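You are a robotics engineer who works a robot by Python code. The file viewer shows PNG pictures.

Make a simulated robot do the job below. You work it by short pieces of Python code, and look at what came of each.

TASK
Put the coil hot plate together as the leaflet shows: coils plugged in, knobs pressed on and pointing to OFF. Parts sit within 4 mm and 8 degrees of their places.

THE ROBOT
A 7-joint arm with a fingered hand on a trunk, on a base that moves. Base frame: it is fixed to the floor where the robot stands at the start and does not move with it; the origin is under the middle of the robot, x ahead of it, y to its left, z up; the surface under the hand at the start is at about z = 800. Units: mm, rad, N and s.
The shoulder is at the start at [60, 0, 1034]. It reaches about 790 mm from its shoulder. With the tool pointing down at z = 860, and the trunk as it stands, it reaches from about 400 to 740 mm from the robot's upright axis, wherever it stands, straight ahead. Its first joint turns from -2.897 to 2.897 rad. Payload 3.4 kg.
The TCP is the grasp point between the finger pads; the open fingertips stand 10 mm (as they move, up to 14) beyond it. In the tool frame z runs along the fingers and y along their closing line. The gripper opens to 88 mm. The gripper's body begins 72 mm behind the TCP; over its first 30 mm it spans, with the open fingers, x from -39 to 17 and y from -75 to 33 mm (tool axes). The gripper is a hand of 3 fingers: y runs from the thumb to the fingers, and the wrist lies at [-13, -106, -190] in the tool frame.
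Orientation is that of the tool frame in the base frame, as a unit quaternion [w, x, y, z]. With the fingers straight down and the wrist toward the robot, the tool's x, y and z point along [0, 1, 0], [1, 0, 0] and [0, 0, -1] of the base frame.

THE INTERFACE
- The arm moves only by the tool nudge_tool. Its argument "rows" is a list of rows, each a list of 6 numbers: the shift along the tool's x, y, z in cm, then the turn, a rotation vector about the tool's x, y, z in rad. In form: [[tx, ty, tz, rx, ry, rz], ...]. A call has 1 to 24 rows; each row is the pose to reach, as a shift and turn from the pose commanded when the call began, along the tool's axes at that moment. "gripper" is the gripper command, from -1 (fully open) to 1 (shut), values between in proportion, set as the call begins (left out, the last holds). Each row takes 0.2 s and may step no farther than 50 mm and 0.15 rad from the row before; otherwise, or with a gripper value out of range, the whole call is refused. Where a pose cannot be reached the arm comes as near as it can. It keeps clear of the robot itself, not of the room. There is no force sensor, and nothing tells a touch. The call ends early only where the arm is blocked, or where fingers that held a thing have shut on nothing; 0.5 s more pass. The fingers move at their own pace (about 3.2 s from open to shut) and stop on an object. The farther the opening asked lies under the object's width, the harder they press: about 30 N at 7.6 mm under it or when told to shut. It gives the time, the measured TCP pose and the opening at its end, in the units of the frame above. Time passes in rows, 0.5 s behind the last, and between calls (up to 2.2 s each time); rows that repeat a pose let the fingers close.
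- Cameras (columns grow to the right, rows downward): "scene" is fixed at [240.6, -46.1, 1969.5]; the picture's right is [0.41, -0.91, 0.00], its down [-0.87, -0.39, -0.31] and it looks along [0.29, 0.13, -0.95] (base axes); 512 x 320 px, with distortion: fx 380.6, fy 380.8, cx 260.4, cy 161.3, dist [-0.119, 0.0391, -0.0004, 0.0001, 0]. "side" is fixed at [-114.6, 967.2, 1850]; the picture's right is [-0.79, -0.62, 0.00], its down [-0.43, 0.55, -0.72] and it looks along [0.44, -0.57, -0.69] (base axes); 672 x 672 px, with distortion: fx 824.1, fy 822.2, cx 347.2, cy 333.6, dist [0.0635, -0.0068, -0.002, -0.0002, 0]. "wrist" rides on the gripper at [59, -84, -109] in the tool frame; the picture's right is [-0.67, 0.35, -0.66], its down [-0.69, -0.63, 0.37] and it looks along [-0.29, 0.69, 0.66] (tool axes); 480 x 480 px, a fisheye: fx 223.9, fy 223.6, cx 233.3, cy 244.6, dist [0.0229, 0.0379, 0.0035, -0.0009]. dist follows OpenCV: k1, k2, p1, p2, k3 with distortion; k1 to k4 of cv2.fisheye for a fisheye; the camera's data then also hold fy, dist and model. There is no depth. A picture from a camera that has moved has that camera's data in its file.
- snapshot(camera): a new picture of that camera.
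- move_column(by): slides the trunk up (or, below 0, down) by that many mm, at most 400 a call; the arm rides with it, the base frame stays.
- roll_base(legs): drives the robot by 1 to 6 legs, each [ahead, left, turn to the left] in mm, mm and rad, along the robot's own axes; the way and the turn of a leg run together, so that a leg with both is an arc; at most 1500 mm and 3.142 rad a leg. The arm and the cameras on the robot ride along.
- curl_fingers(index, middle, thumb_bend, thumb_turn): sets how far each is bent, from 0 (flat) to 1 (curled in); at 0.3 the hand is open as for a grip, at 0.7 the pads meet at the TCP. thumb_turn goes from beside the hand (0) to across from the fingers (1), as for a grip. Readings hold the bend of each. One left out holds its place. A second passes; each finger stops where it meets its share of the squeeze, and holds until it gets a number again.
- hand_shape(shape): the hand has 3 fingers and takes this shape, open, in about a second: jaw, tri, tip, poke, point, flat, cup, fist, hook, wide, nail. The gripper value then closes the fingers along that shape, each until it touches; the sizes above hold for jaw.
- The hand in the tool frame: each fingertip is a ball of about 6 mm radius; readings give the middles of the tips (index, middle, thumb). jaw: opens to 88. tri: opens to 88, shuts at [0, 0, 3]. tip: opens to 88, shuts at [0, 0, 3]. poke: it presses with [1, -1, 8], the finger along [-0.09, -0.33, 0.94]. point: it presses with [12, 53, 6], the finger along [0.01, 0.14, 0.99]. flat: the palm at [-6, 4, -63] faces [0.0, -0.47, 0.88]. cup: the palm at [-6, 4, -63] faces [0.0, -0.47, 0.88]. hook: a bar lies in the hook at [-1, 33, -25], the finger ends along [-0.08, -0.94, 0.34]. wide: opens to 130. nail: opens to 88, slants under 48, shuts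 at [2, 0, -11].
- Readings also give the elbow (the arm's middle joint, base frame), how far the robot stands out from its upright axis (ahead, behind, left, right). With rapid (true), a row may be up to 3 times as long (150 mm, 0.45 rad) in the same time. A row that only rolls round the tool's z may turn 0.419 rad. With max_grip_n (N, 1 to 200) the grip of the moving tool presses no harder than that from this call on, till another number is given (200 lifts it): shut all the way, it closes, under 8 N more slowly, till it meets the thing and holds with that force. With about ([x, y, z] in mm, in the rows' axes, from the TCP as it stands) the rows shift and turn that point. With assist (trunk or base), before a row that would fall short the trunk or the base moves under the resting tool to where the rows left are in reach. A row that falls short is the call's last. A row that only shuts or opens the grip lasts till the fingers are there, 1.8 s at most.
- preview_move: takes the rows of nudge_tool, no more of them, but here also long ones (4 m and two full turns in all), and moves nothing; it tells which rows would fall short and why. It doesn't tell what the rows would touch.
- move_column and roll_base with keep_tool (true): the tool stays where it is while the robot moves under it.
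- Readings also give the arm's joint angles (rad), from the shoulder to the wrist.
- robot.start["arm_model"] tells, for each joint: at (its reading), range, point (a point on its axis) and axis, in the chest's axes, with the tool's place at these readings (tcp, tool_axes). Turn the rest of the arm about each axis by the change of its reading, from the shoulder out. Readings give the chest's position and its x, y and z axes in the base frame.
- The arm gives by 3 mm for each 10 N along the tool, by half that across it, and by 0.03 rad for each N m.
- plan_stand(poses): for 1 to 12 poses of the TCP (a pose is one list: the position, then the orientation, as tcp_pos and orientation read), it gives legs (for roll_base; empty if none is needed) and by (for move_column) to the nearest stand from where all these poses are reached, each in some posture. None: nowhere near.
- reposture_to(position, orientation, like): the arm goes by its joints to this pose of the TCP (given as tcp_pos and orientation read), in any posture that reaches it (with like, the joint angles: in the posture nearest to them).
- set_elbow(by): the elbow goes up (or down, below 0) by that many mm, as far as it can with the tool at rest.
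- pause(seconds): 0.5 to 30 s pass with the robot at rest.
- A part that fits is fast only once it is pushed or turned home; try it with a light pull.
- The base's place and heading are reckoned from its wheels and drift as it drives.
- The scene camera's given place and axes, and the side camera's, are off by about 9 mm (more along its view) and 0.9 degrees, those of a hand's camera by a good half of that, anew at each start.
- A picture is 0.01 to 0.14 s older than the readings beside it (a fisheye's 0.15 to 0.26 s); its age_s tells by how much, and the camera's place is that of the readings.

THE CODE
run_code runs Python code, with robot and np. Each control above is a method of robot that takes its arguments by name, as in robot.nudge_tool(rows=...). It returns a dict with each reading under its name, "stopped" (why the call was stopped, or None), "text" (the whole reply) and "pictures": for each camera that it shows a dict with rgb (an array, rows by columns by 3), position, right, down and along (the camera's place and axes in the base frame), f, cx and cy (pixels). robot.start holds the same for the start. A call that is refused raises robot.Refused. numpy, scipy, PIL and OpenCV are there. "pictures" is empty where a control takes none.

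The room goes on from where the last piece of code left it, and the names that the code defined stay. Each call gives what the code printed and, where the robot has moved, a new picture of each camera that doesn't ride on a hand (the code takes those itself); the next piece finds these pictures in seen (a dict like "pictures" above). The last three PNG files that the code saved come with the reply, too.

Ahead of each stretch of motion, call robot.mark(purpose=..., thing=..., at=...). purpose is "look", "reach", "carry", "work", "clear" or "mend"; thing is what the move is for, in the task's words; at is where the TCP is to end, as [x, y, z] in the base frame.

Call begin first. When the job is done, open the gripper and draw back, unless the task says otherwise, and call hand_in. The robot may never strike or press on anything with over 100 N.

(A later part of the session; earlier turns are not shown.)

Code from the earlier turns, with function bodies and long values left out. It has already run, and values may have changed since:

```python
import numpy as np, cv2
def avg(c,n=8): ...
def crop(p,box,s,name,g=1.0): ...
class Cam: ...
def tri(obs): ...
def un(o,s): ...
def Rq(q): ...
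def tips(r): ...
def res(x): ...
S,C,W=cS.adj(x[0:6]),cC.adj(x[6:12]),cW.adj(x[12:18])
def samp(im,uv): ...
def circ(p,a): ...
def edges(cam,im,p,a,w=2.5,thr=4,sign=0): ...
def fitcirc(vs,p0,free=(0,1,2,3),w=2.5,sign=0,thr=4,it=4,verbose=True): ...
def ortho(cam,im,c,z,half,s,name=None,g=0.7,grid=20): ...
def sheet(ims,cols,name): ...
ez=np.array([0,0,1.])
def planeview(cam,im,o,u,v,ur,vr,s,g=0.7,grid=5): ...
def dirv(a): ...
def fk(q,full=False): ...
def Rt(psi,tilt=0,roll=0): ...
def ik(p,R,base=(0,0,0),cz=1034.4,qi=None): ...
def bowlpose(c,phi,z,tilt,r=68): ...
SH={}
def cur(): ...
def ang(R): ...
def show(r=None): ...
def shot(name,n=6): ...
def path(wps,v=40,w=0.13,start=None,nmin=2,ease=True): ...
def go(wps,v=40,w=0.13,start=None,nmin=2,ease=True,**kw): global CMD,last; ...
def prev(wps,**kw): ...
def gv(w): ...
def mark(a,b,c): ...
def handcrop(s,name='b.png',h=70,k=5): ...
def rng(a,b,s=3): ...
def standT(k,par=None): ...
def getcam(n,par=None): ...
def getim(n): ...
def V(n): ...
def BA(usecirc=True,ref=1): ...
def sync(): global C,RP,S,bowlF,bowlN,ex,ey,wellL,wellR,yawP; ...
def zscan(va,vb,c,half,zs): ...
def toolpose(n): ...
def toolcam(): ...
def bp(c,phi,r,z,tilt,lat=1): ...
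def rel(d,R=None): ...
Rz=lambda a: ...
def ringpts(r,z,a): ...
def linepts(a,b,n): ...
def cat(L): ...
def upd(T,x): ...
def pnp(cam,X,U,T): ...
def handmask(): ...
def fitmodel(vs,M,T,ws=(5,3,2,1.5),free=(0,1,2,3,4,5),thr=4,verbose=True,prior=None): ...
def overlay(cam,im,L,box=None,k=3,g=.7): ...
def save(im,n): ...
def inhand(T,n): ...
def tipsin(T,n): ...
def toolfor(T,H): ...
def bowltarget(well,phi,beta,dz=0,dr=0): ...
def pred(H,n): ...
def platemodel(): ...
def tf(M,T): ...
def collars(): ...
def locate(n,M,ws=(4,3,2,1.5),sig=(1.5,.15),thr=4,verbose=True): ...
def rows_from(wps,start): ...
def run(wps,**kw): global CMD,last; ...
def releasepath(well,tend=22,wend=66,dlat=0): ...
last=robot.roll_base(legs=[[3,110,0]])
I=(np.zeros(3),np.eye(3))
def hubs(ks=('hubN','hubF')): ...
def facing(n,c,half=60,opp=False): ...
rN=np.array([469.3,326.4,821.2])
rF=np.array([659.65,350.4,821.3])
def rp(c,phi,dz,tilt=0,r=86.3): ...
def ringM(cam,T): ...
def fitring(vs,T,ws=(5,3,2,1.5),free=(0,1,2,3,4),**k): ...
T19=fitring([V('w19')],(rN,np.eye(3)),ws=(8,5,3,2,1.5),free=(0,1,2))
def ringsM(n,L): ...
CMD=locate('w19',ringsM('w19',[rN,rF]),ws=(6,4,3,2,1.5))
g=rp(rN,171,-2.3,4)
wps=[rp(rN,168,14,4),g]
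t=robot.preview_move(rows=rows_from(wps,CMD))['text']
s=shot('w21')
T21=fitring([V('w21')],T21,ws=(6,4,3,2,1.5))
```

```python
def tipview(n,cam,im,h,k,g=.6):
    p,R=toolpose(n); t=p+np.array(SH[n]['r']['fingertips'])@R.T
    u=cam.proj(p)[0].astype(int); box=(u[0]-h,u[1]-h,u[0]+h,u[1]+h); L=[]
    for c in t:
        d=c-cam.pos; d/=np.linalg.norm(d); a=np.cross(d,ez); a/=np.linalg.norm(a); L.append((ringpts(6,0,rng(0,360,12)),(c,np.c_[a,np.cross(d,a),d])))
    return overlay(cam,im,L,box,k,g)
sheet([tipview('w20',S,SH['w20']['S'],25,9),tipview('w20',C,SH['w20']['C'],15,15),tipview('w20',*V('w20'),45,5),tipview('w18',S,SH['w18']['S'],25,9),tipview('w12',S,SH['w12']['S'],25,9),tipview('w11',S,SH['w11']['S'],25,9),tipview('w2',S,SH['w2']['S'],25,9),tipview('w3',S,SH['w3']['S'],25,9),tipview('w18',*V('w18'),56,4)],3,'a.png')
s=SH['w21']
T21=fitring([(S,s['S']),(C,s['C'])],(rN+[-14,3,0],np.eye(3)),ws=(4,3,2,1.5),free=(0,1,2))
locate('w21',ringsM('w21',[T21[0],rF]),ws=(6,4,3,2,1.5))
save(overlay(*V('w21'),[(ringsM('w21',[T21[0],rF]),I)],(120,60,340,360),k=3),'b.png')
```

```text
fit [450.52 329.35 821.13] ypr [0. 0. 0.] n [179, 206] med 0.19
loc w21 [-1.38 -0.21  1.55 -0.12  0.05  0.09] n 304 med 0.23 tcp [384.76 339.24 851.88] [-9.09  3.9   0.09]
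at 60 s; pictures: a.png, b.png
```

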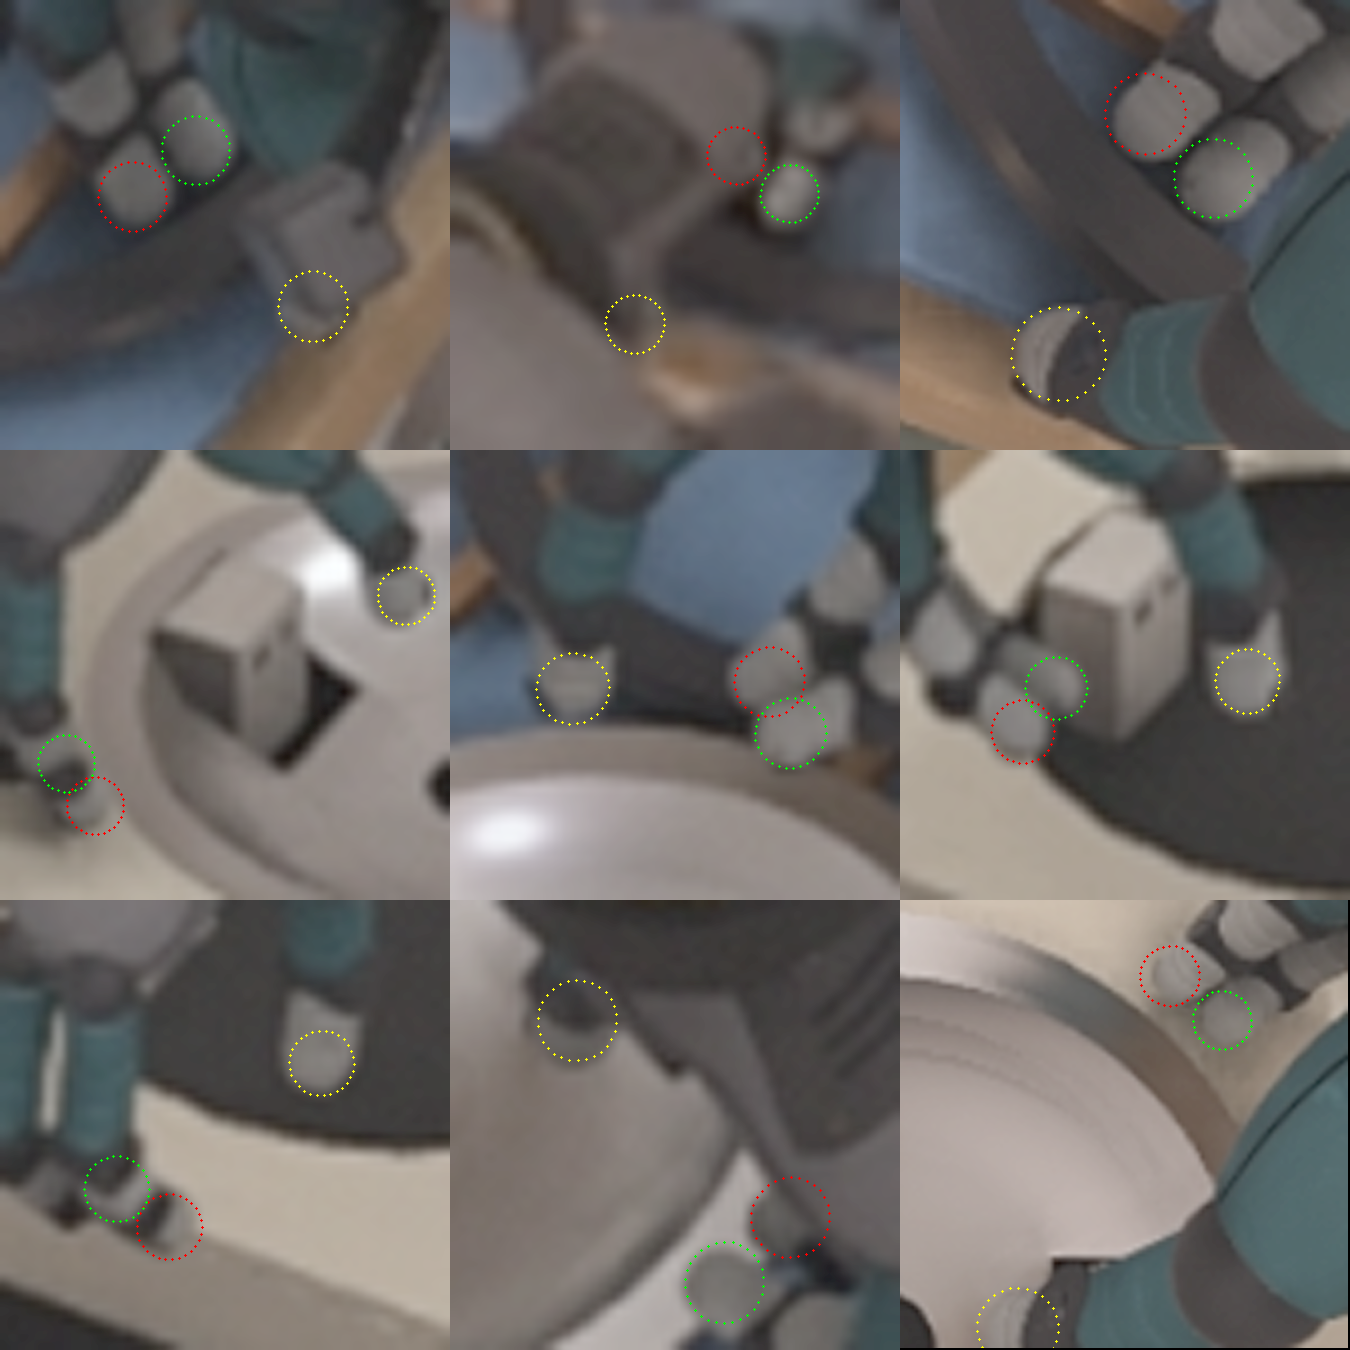

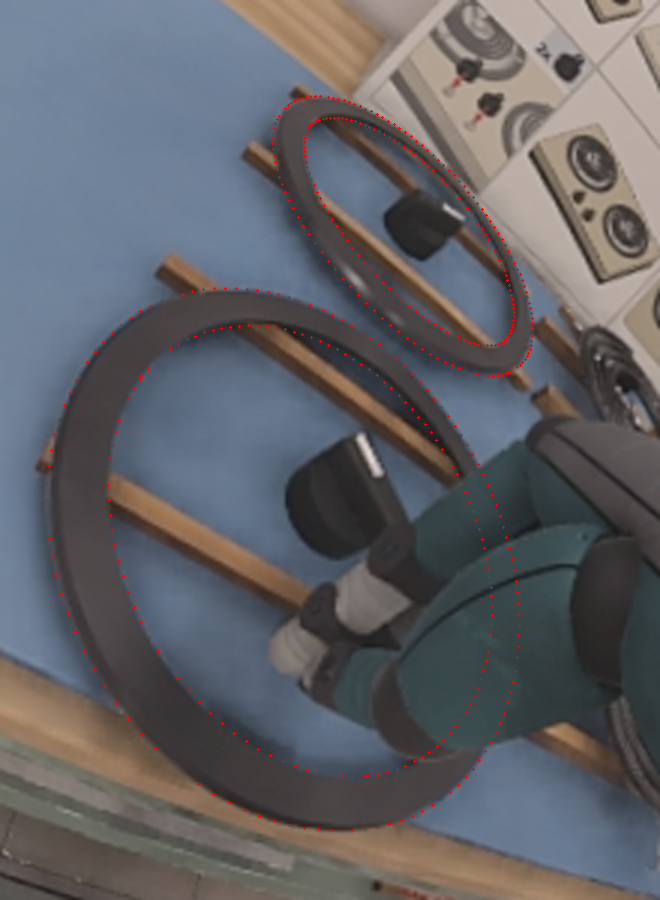

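```python
rN=T21[0].copy(); CMD=toolpose('w21')
g=rp(rN,153,-3.7,-4)
wps=[rp(rN,158,22,-2),rp(rN,153,10,-4),g]
t=robot.preview_move(rows=rows_from(wps,CMD))['text']; print(t)
if t.startswith('every'):
    mark('mend','trim ring',g[0])
    go(wps,v=8,w=.07,start=CMD,gripper=gv(28))
    s=shot('w22'); handcrop(s,h=50,k=7)
    locate('w22',ringsM('w22',[rN,rF]),ws=(6,4,3,2,1.5)); print(g[0],tipsin((rN,np.eye(3)),'w22'))
    save(overlay(*V('w22'),[(ringsM('w22',[rN,rF]),I)],(120,60,340,360),k=3),'a.png')
```

```text
every row is in reach
fingertips at the last pose, as now bent (base frame): [[377.0, 375.0, 818.0], [372.0, 359.0, 819.0], [373.0, 368.0, 822.0]]
t 61.9 tcp [373.4 372.  820.8] ang [-26.92  -4.23   0.09] w 27.3 stop None
  q [-0.33  0.6   0.82  2.2  -1.31  1.23  2.64] tips [[4.4, 20.2, 4.3], [-8.3, 19.9, 2.9], [-1.2, -21.1, 2.7]] bend [0.57 0.57 0.58 1.  ] chest [  91.4  105.3 1034.7]
origin [289 408] scale 7
origin [125 146] scale 10.606060606060606
loc w22 [ 0.41 -0.48 -1.52 -0.1   0.06  0.06] n 287 med 0.2 tcp [373.44 371.69 823.38] [-27.01  -4.08  -0.16]
[373.89 369.51 820.43] [[ 67.82 146.97  -0.62]
 [ 68.08 157.69   0.79]
 [108.77 152.19  -1.94]]
at 62 s; pictures: scene, side, b.png, a.png
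```

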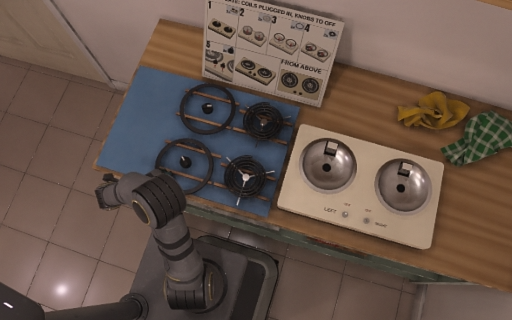

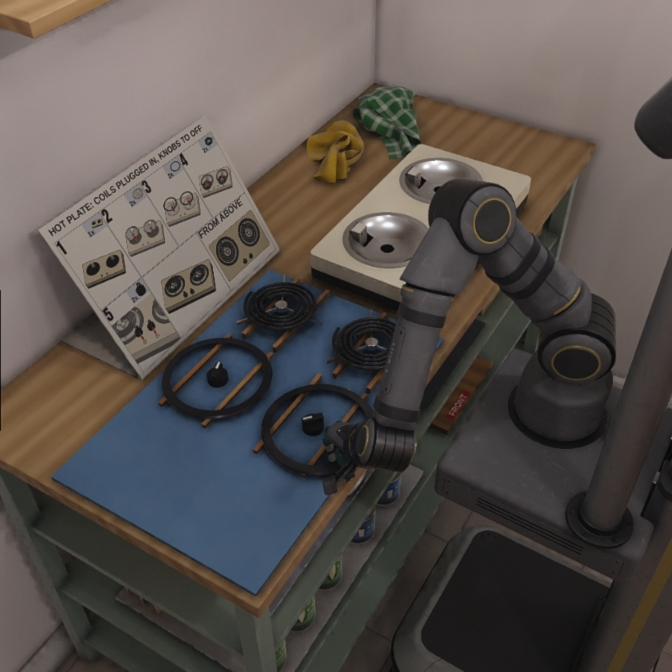

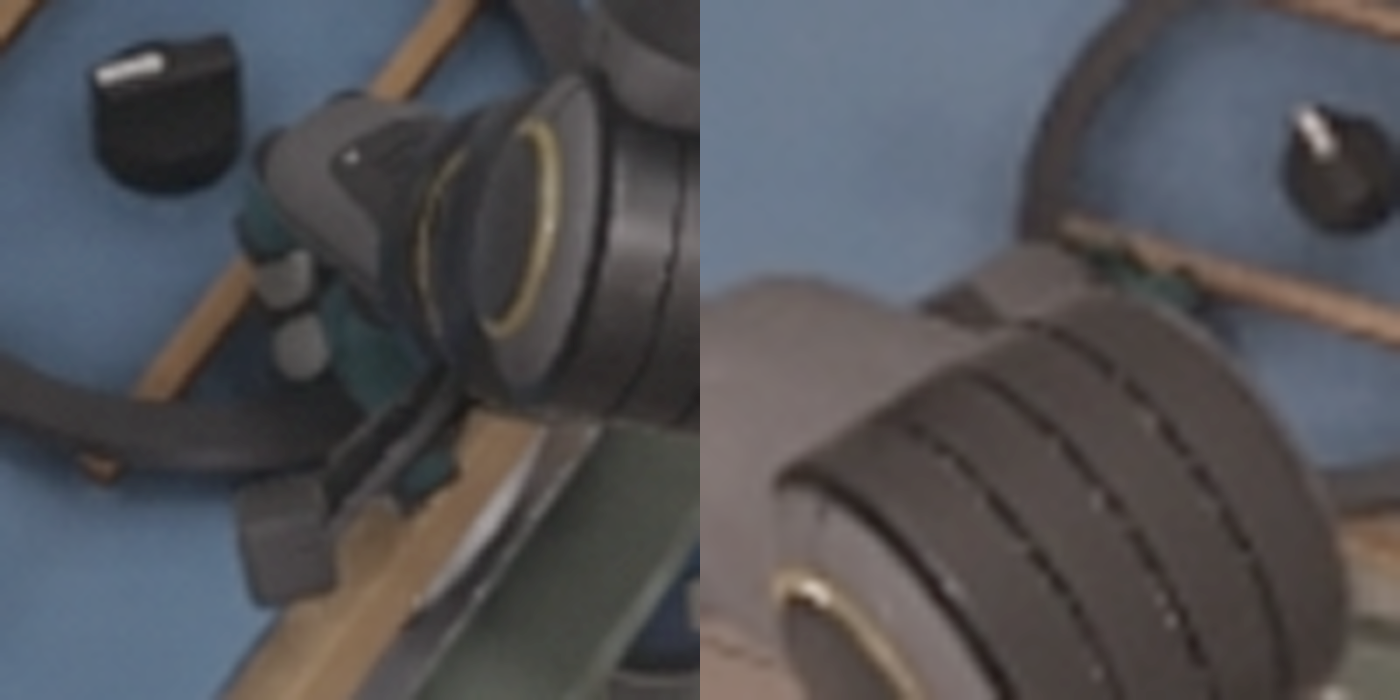

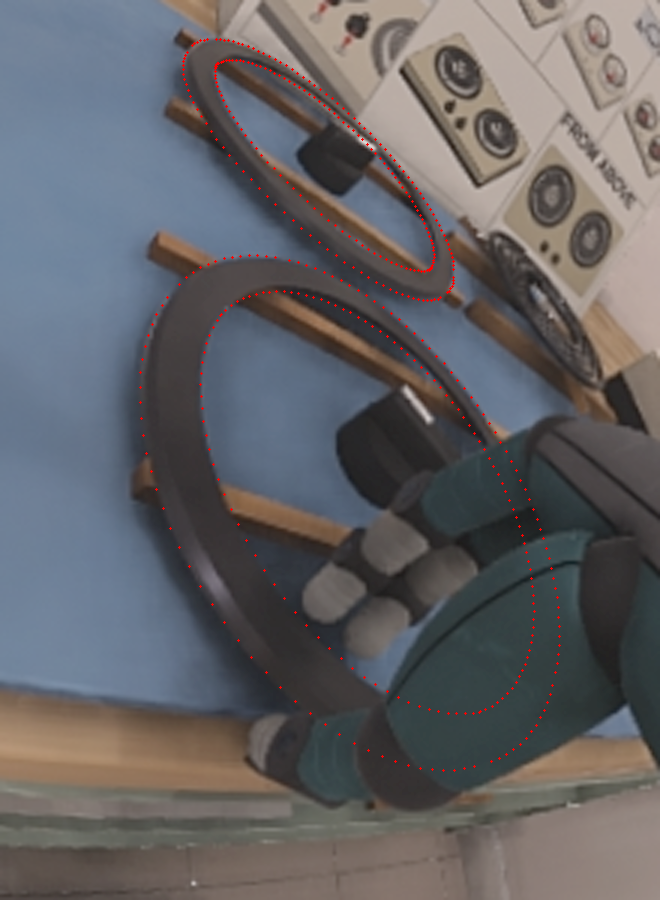

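```python
d=g[0]-toolpose('w22')[0]
go([rel(d+[0,0,-0.2])],start=CMD,gripper=gv(21),max_grip_n=7.5)
s=shot('w23')
locate('w23',ringsM('w23',[rN,rF]),ws=(6,4,3,2,1.5)); print(g[0],tipsin((rN,np.eye(3)),'w23'))
sheet([tipview('w23',S,s['S'],25,12),tipview('w23',*V('w23'),50,6)],2,'a.png')
```

```text
t 62.8 tcp [371.6 368.5 817.5] ang [-26.92  -4.23   0.09] w 22.9 stop None
  q [-0.33  0.6   0.82  2.21 -1.32  1.22  2.65] tips [[5.0, 16.5, 2.9], [-8.9, 16.3, 3.1], [0.1, -14.1, 1.8]] bend [0.62 0.61 0.6  1.  ] chest [  91.3  105.3 1034.7]
loc w23 [ 0.51 -0.86  0.2  -0.17 -0.    0.07] n 304 med 0.26 tcp [372.69 369.82 818.47] [-26.9   -4.01  -0.08]
[373.89 369.51 820.43] [[ 71.3  148.37  -4.41]
 [ 71.7  159.52  -4.6 ]
 [101.67 152.55  -5.44]]
at 63 s; pictures: scene, side, a.png
```

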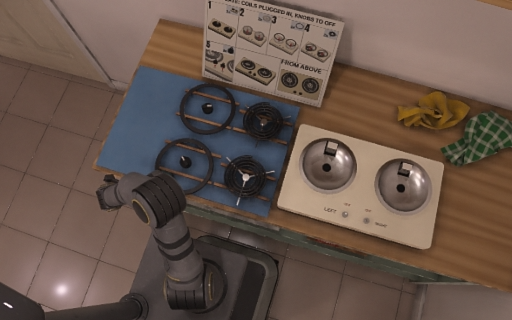

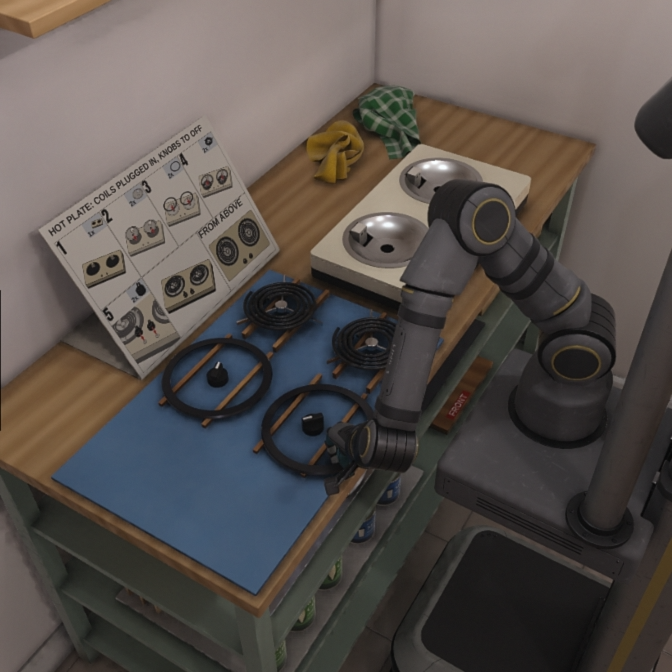

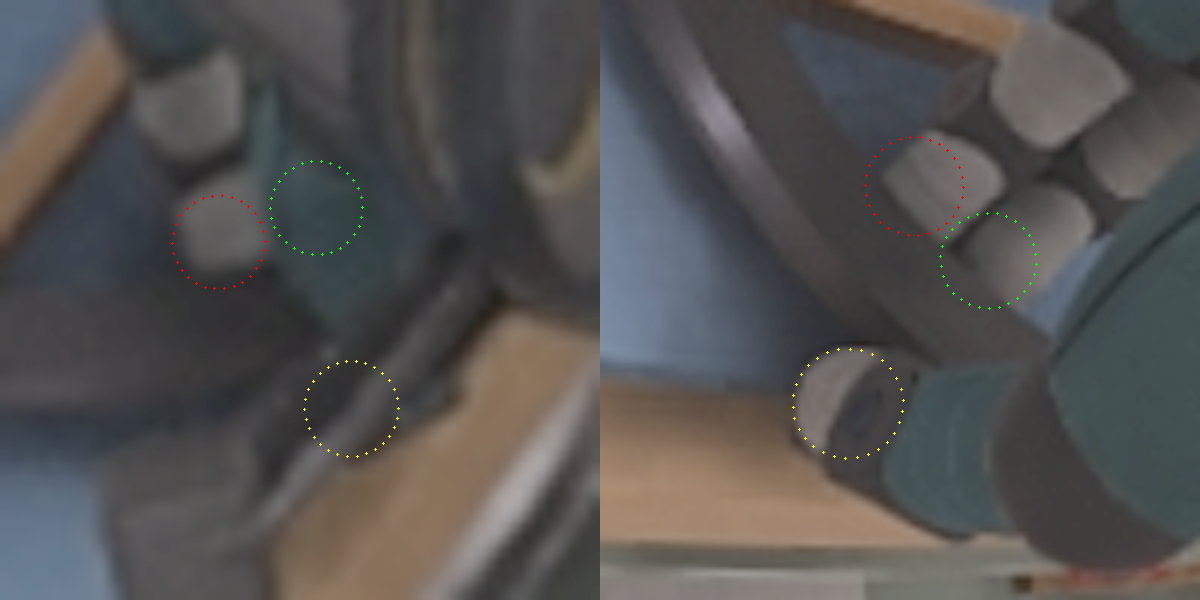

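```python
run([CMD,CMD],gripper=1,max_grip_n=7.5)
s=shot('w24')
T24=fitring([(S,s['S']),(C,s['C'])],(rN,np.eye(3)),ws=(3,2,1.5))
T24=fitring([V('w24')],T24,ws=(6,4,3,2,1.5)); print(tipsin(T24,'w24'))
sheet([tipview('w24',S,s['S'],25,12),tipview('w24',*V('w24'),50,6)],2,'a.png')
```

```text
t 64.7 tcp [371.7 368.5 817.5] ang [-26.92  -4.23   0.09] w 7.4 stop None
  q [-0.33  0.6   0.82  2.21 -1.32  1.22  2.65] tips [[4.5, 5.2, 1.1], [-9.6, 8.0, 2.2], [-0.9, -5.1, -0.3]] bend [0.71 0.69 0.66 1.  ] chest [  91.4  105.3 1034.7]
fit [451.18 331.51 827.83] ypr [-0.02  5.76 -0.59] n [167, 187] med 0.2
fit [455.02 331.11 824.97] ypr [-0.07  4.98 -1.08] n [88] med 0.15
[[ 85.41 151.48 -13.45]
 [ 83.2  161.13 -14.91]
 [ 95.8  154.91 -13.8 ]]
at 65 s; pictures: scene, side, a.png
```

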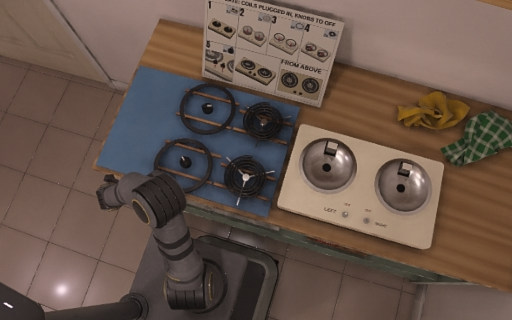

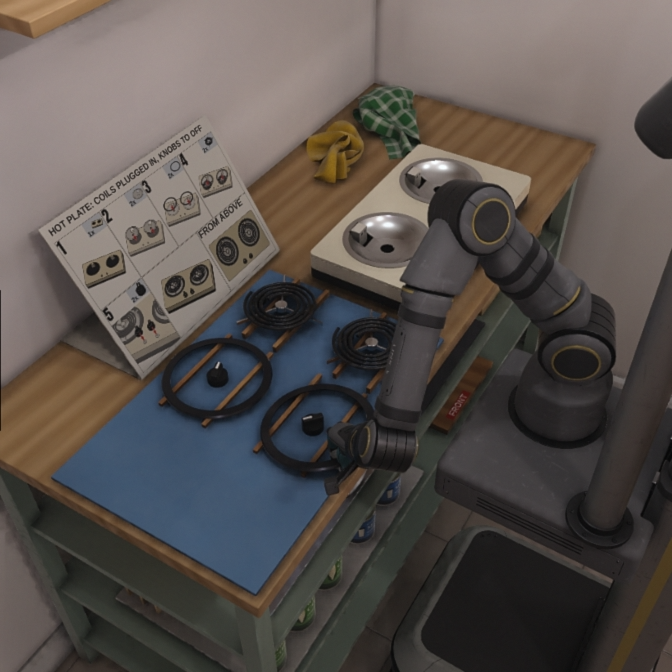

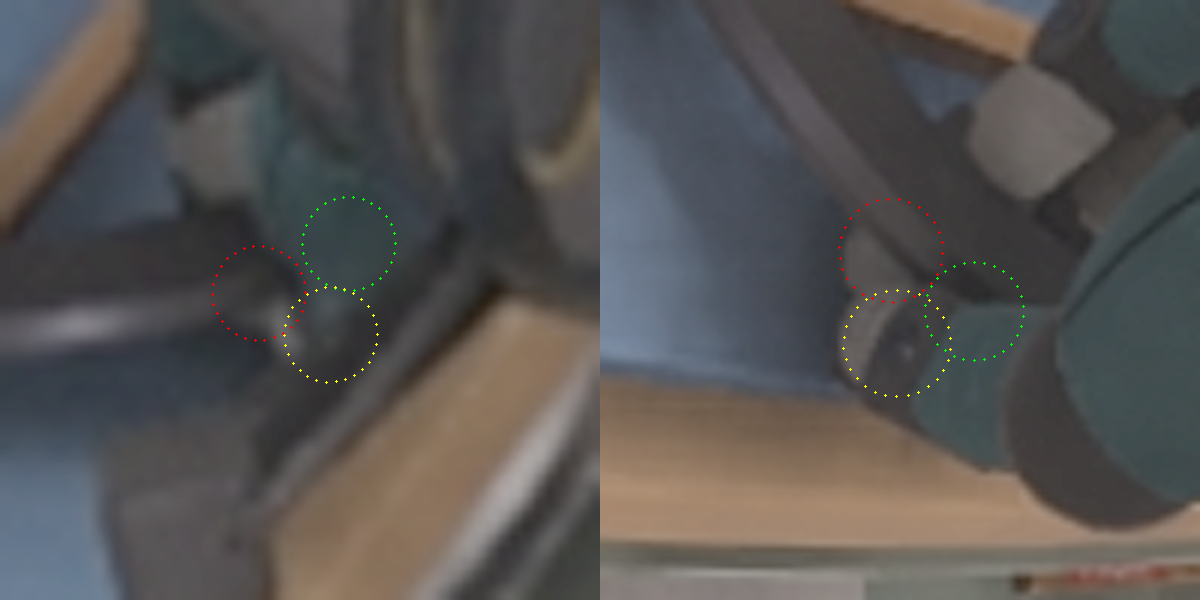

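```python
def unroll(n,c,r,a0,a1,zr=(-12,8),s=14,g=.45):
    cam,im=V(n); A=np.radians(np.linspace(a0,a1,700)); Z=np.arange(zr[1],zr[0],-1/s)
    X=np.stack(np.broadcast_arrays(c[0]+r*np.cos(A)[None],c[1]+r*np.sin(A)[None],c[2]+Z[:,None]),-1)
    uv=cam.proj(X.reshape(-1,3)).reshape(len(Z),len(A),2).astype(np.float32)
    o=cv2.remap(im,uv[...,0],uv[...,1],cv2.INTER_CUBIC); o=np.clip((o.astype(float)-20)*2.4,0,255).astype(np.uint8)
    for z in range(zr[0],zr[1],2): o[min(len(Z)-1,int((zr[1]-z)*s)),::10]=(255,0,0) if z==0 else (0,255,0)
    return o
r0=np.array([469.3,326.4,821.2])
sheet([unroll('w22',rN,78.7,-35,40),unroll('w22',rN,94,95,150),unroll('w20',r0,78.7,-35,40),unroll('w20',r0,94,110,165),unroll('w4',r0,94,70,150),unroll('w13',rF,94,60,150),unroll('w21',rN,94,110,190),unroll('w21',rN,78.7,-10,60)],2,'a.png')
im=SH['w24']['p']['rgb']; save(np.clip((cv2.resize(im[130:320,150:300],None,fx=6,fy=6,interpolation=cv2.INTER_CUBIC).astype(float)-15)*2.2,0,255).astype(np.uint8),'b.png')
print(last['text'])
```

```text
time_s: 64.7
tcp_pos: [371.7, 368.5, 817.5]
orientation: [0.031, 0.852, 0.523, 0.02]
grip_width: 7.4
shape: jaw
bend: [0.71, 0.69, 0.66, 1.0]
fingertips: [[4.5, 5.2, 1.1], [-9.6, 8.0, 2.2], [-0.9, -5.1, -0.3]]
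joint angles: [-0.33, 0.604, 0.819, 2.211, -1.318, 1.22, 2.651]
elbow: [289.7, 205.7, 1236.8]
joints allow a turn about the tool's z of: [2.443, -1.047]
trunk travel left (down, up): [-507.0, 83.0]
robot x, y, heading: [93.4, 103.5, 0.117]
stands out: [343.0, 273.0, 360.0, 274.0]
chest position: [91.4, 105.3, 1034.7]
chest axes: [[0.9927, 0.121, 0.0004], [-0.121, 0.9927, -0.001], [-0.0005, 0.0009, 1.0]]
at 65 s; pictures: a.png, b.png
```

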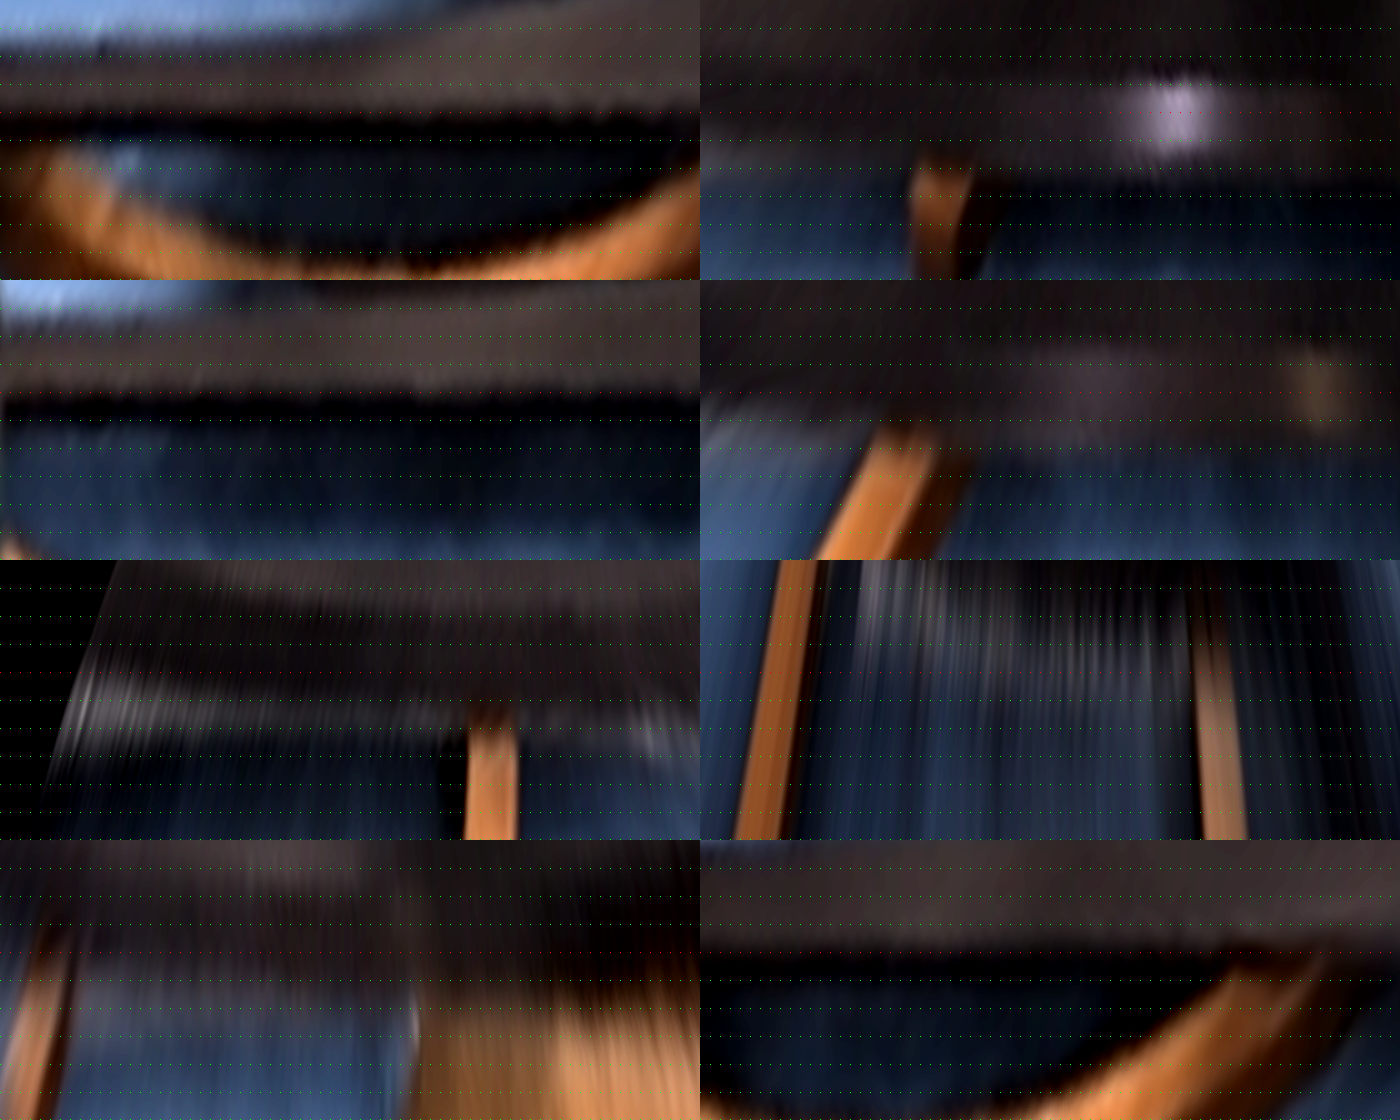

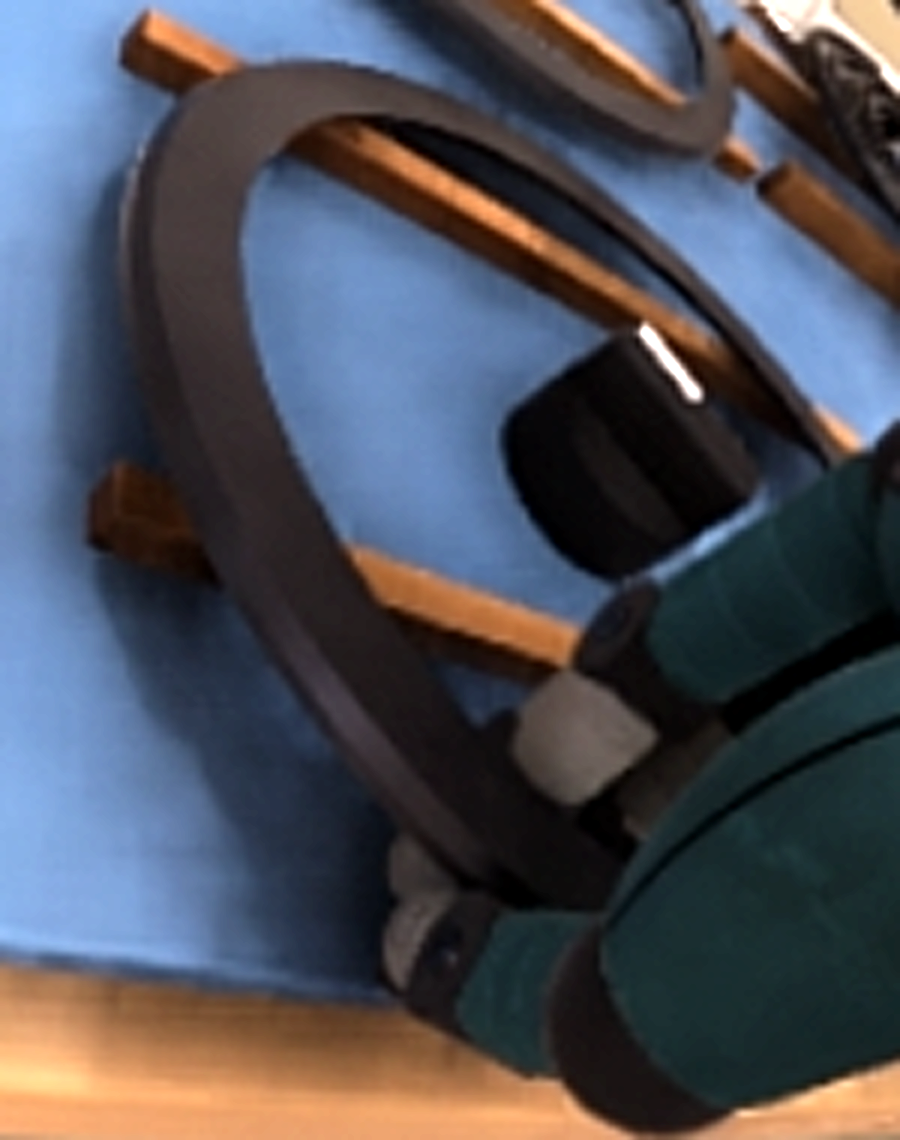

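```python
CMD=toolpose('w23')
tg=(np.array([rN[0],rN[1],850.]),Rt(-80))
p0,R0=CMD
rows=rows_from([rel([0,0,-1])]*4,CMD)+path([rel([3,-2,26]),([425,345,855],Rt(-58,-1)),tg],20,.12,start=CMD)
rows=[[float(a) for a in r] for r in rows]
t=robot.preview_move(rows=rows)['text']; print(len(rows),t)
if t.startswith('every'):
    mark('mend','trim ring',tg[0])
    last=robot.nudge_tool(rows=rows,gripper=-1); CMD=tg; show()
    last=robot.curl_fingers(index=0.14,middle=0.14,thumb_bend=0.14); show()
    s=shot('w25'); handcrop(s,h=70,k=5)
    T25=fitring([(S,s['S']),(C,s['C'])],(rN,np.eye(3)),ws=(4,3,2,1.5))
    locate('w25',ringsM('w25',[T25[0],rF]),ws=(6,4,3,2,1.5)); print(tipsin(T25,'w25'))
    save(overlay(*V('w25'),[(ringsM('w25',[T25[0],rF]),I)],k=2),'a.png')
```

```text
14 every row is in reach
fingertips at the last pose, as now bent (base frame): [[456.0, 323.0, 848.0], [444.0, 318.0, 848.0], [451.0, 332.0, 850.0]]
t 68.1 tcp [452.1 327.6 850.1] ang [-80.02   0.     0.  ] w 79.7 stop None
  q [-0.17  0.71  0.72  1.77 -0.86  1.48  2.77] tips [[4.3, 49.3, 2.8], [-9.3, 49.5, 2.5], [0.0, -50.6, 0.9]] bend [0.32 0.3  0.35 0.97] chest [  91.6  105.2 1034.9]
t 69.5 tcp [452.  327.5 850. ] ang [-80.02  -0.12   0.1 ] w 101.3 stop None
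  q [-0.17  0.71  0.71  1.77 -0.86  1.48  2.78] tips [[7.4, 56.6, -0.7], [-9.3, 68.4, -2.2], [-1.3, -59.0, -2.9]] bend [0.24 0.17 0.18 0.97] chest [  91.6  105.2 1034.9]
origin [248 334] scale 5
origin [138 117] scale 8.13953488372093
fit [455.03 331.16 820.9 ] ypr [0.   0.22 0.17] n [186, 133] med 0.2
loc w25 [-0.52 -1.46  0.07 -0.09 -0.05  0.04] n 231 med 0.2 tcp [453.72 326.89 849.94] [-79.99   0.14  -0.09]
[[ 60.7  -75.01  29.82]
 [ 73.17 -88.98  31.31]
 [ 55.24 103.57  31.88]]
at 70 s; pictures: scene, side, b.png, a.png
```

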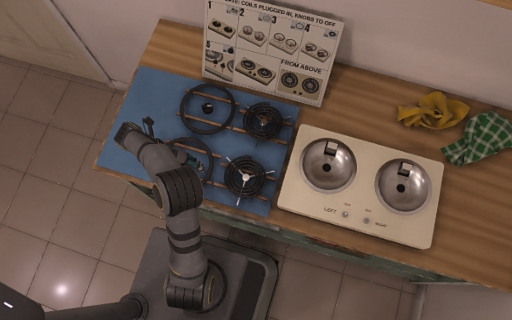

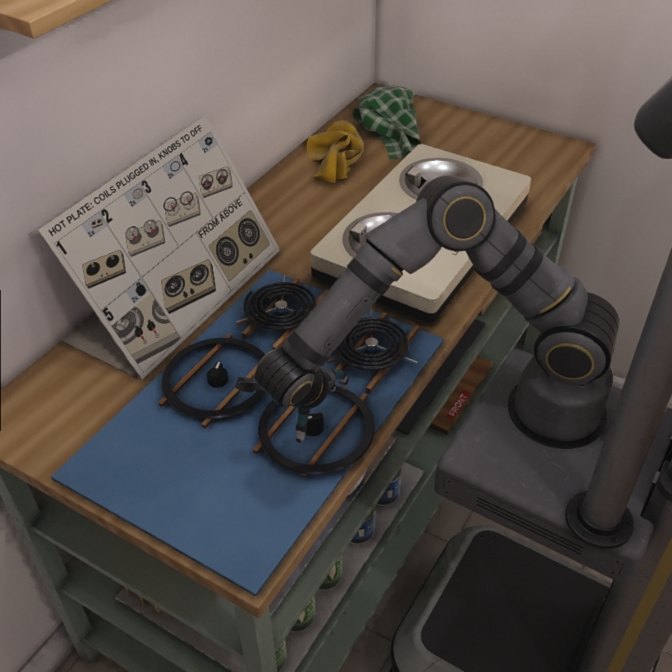

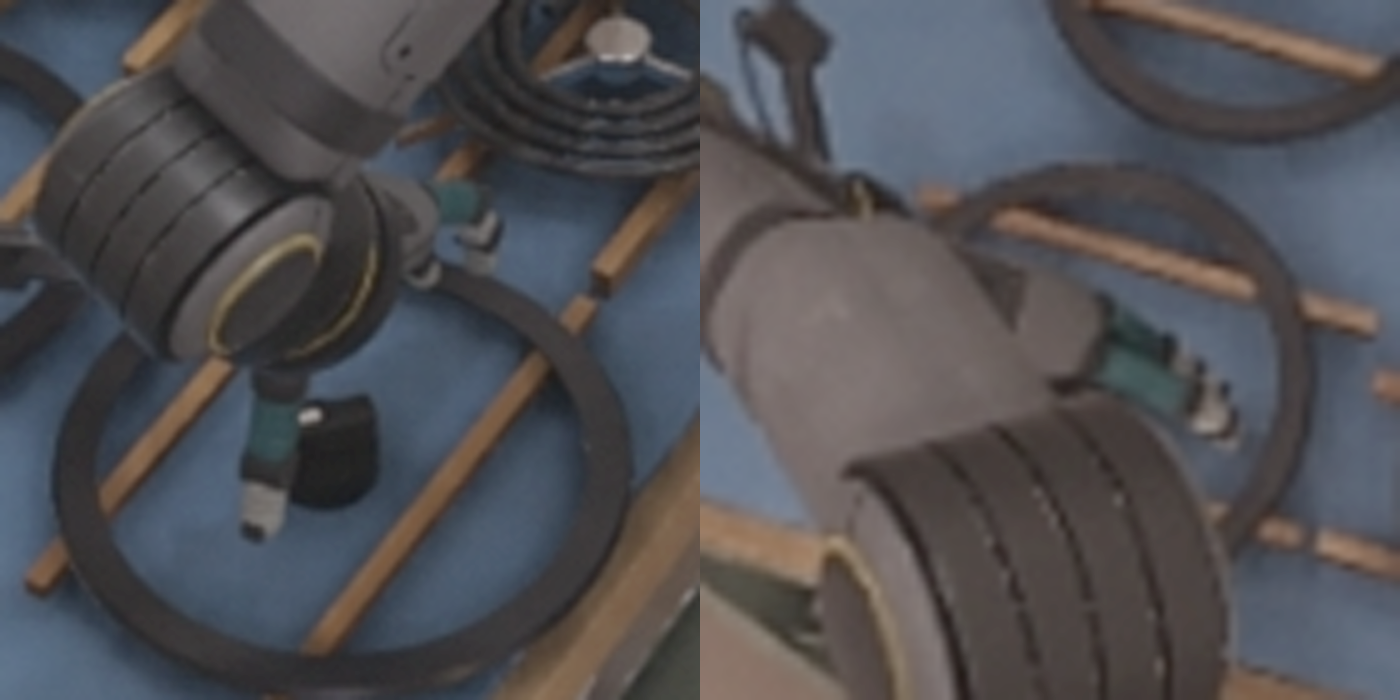

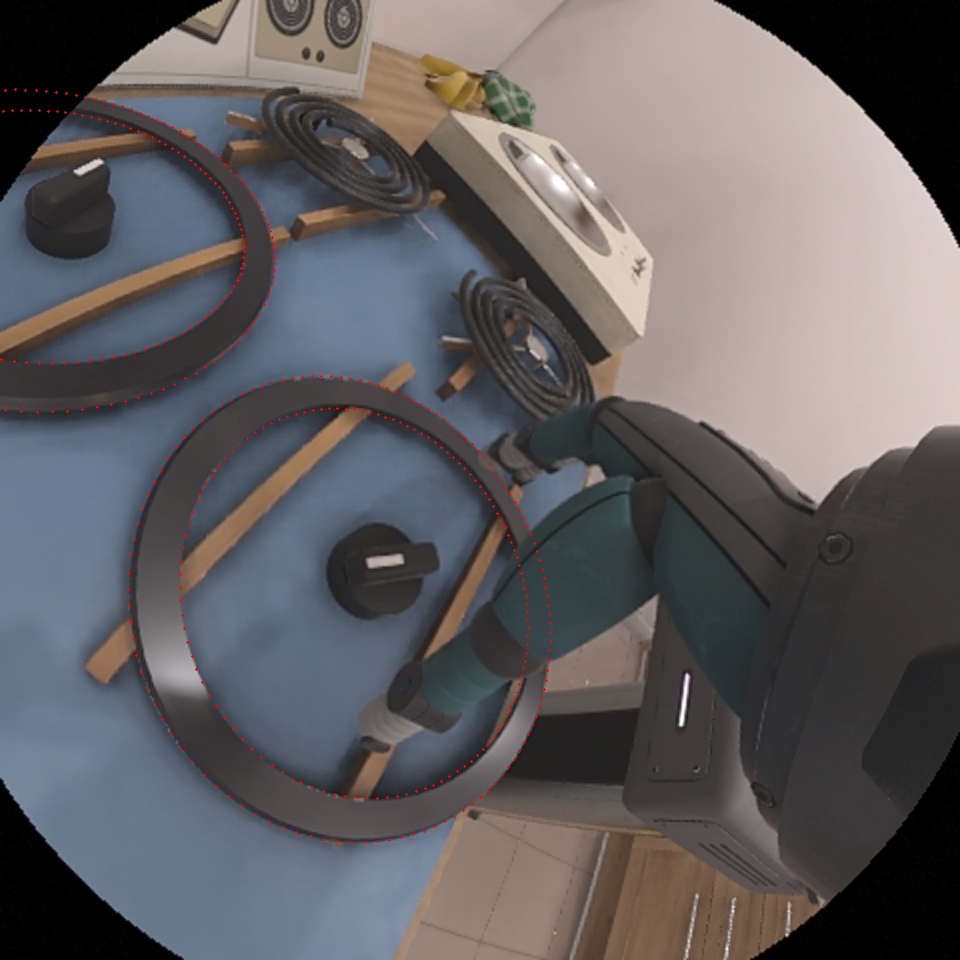

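```python
r=robot.preview_move(rows=[[0,0,0,0,0,0]]); print(r)
s=shot('w25b'); sheet([overlay(*V('w25'),[],(150,180,330,400),4),overlay(*V('w25b'),[],(150,180,330,400),4)],2,'a.png')
print(tips(last))
```

```text
{'stopped': None, 'text': 'every row is in reach\nfingertips at the last pose, as now bent (base frame): [[468.0, 273.0, 851.0], [454.0, 259.0, 852.0], [440.0, 386.0, 853.0]]', 'every row is in reach': '', 'fingertips at the last pose, as now bent (base frame)': [[468.0, 273.0, 851.0], [454.0, 259.0, 852.0], [440.0, 386.0, 853.0]], 'pictures': {}}
[[469.1  273.04 850.84]
 [454.69 258.53 852.33]
 [440.48 385.39 852.77]]
at 70 s; pictures: scene, side, a.png
```

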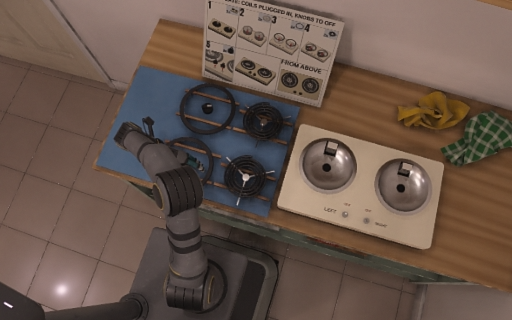

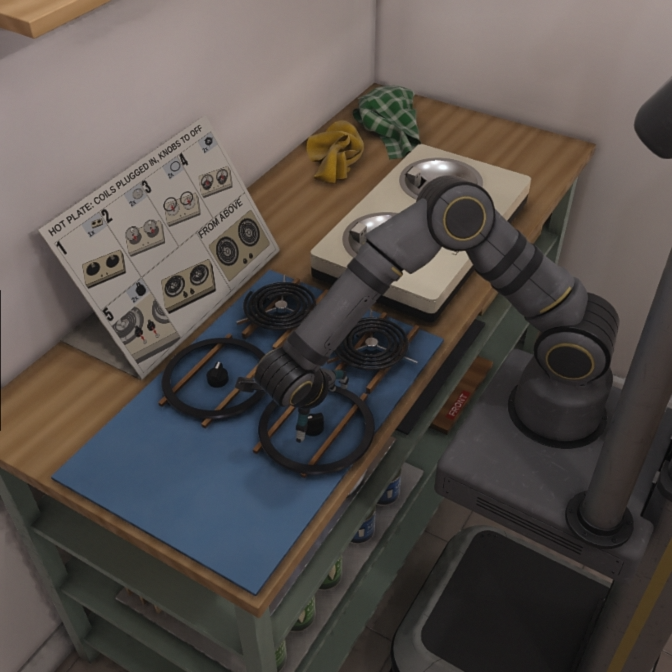

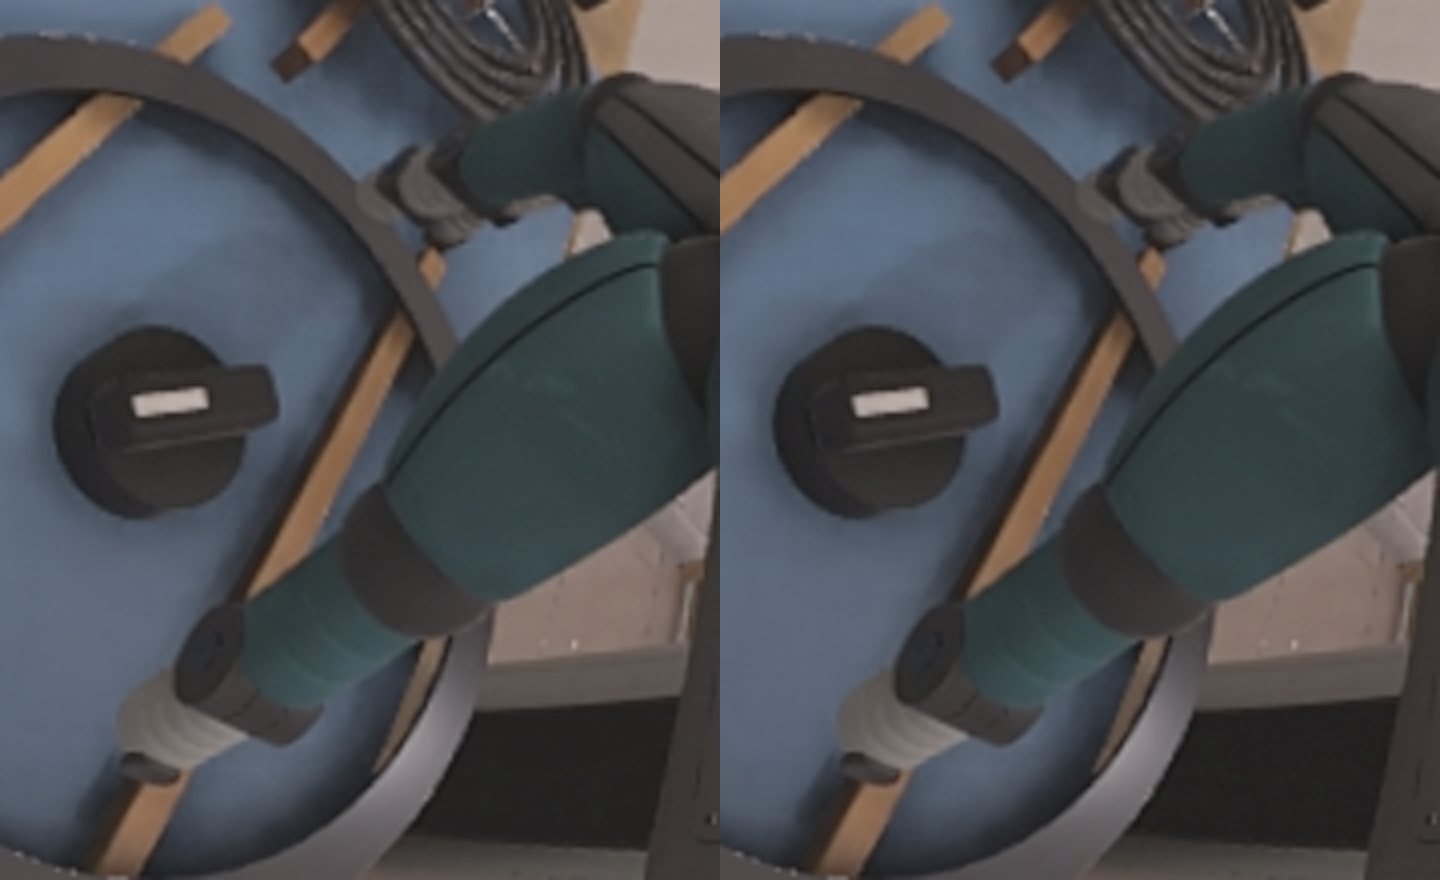

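```python
last=robot.curl_fingers(index=0.0,middle=0.06,thumb_bend=0.0); show()
s=shot('w26'); handcrop(s,h=70,k=5)
t=np.array(last['fingertips']); print(np.linalg.norm(t[0]-t[2]),np.linalg.norm(t[1]-t[2]))
```

```text
t 71.0 tcp [452.  327.5 850. ] ang [-80.02  -0.12   0.1 ] w 112.4 stop None
  q [-0.17  0.71  0.71  1.77 -0.86  1.48  2.78] tips [[7.9, 62.6, -4.3], [-9.2, 79.1, -8.5], [-1.6, -65.0, -6.0]] bend [0.18 0.08 0.02 0.97] chest [  91.6  105.2 1034.9]
origin [248 334] scale 5
origin [138 117] scale 8.13953488372093
127.96444818776814 144.32193180525266
at 71 s; pictures: scene, side, b.png
```

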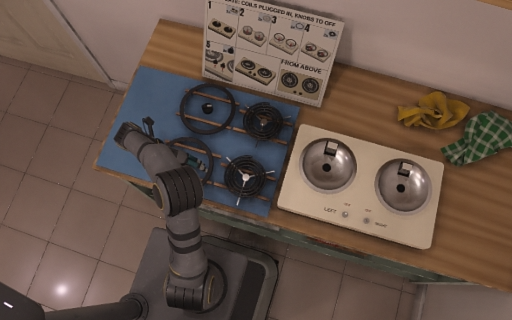

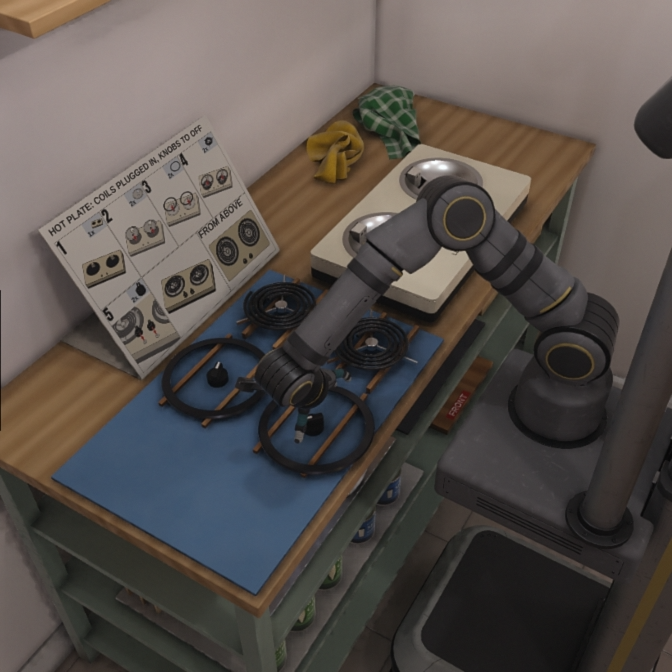

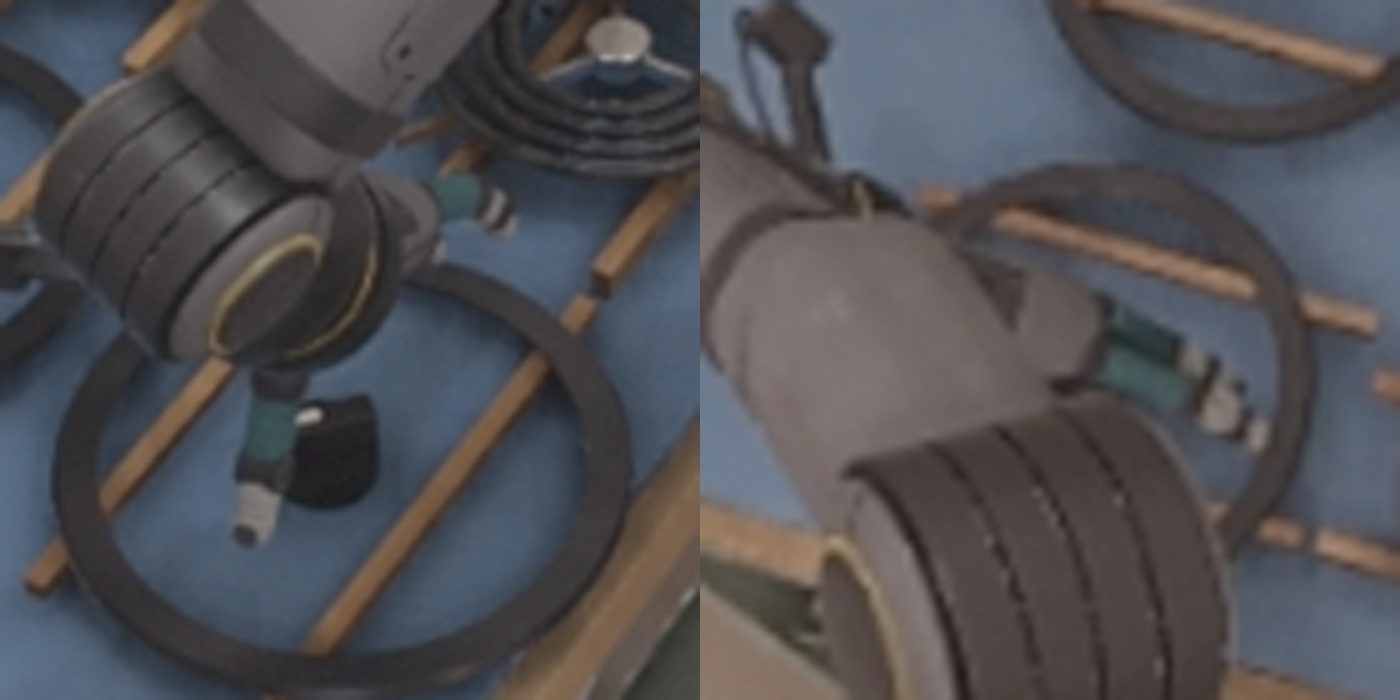

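```python
last=robot.hand_shape(shape='wide'); show()
s=shot('w27'); handcrop(s,h=70,k=5)
t=np.array(last['fingertips']); print(np.linalg.norm(t[0]-t[2]),np.linalg.norm(t[1]-t[2]))
save(overlay(*V('w27'),[],(150,180,330,420),4),'a.png')
```

```text
t 71.9 tcp [452.  327.5 850. ] ang [-80.02  -0.12   0.1 ] w 129.1 stop None
  q [-0.17  0.71  0.71  1.77 -0.86  1.48  2.78] tips [[5.4, 72.8, -13.2], [-9.8, 71.1, -11.3], [0.1, -71.1, -12.8]] bend [0.11 0.15 0.   1.  ] chest [  91.6  105.2 1034.9]
origin [248 334] scale 5
origin [138 117] scale 8.13953488372093
143.99812498779278 142.55209574046955
at 72 s; pictures: scene, side, b.png, a.png
```

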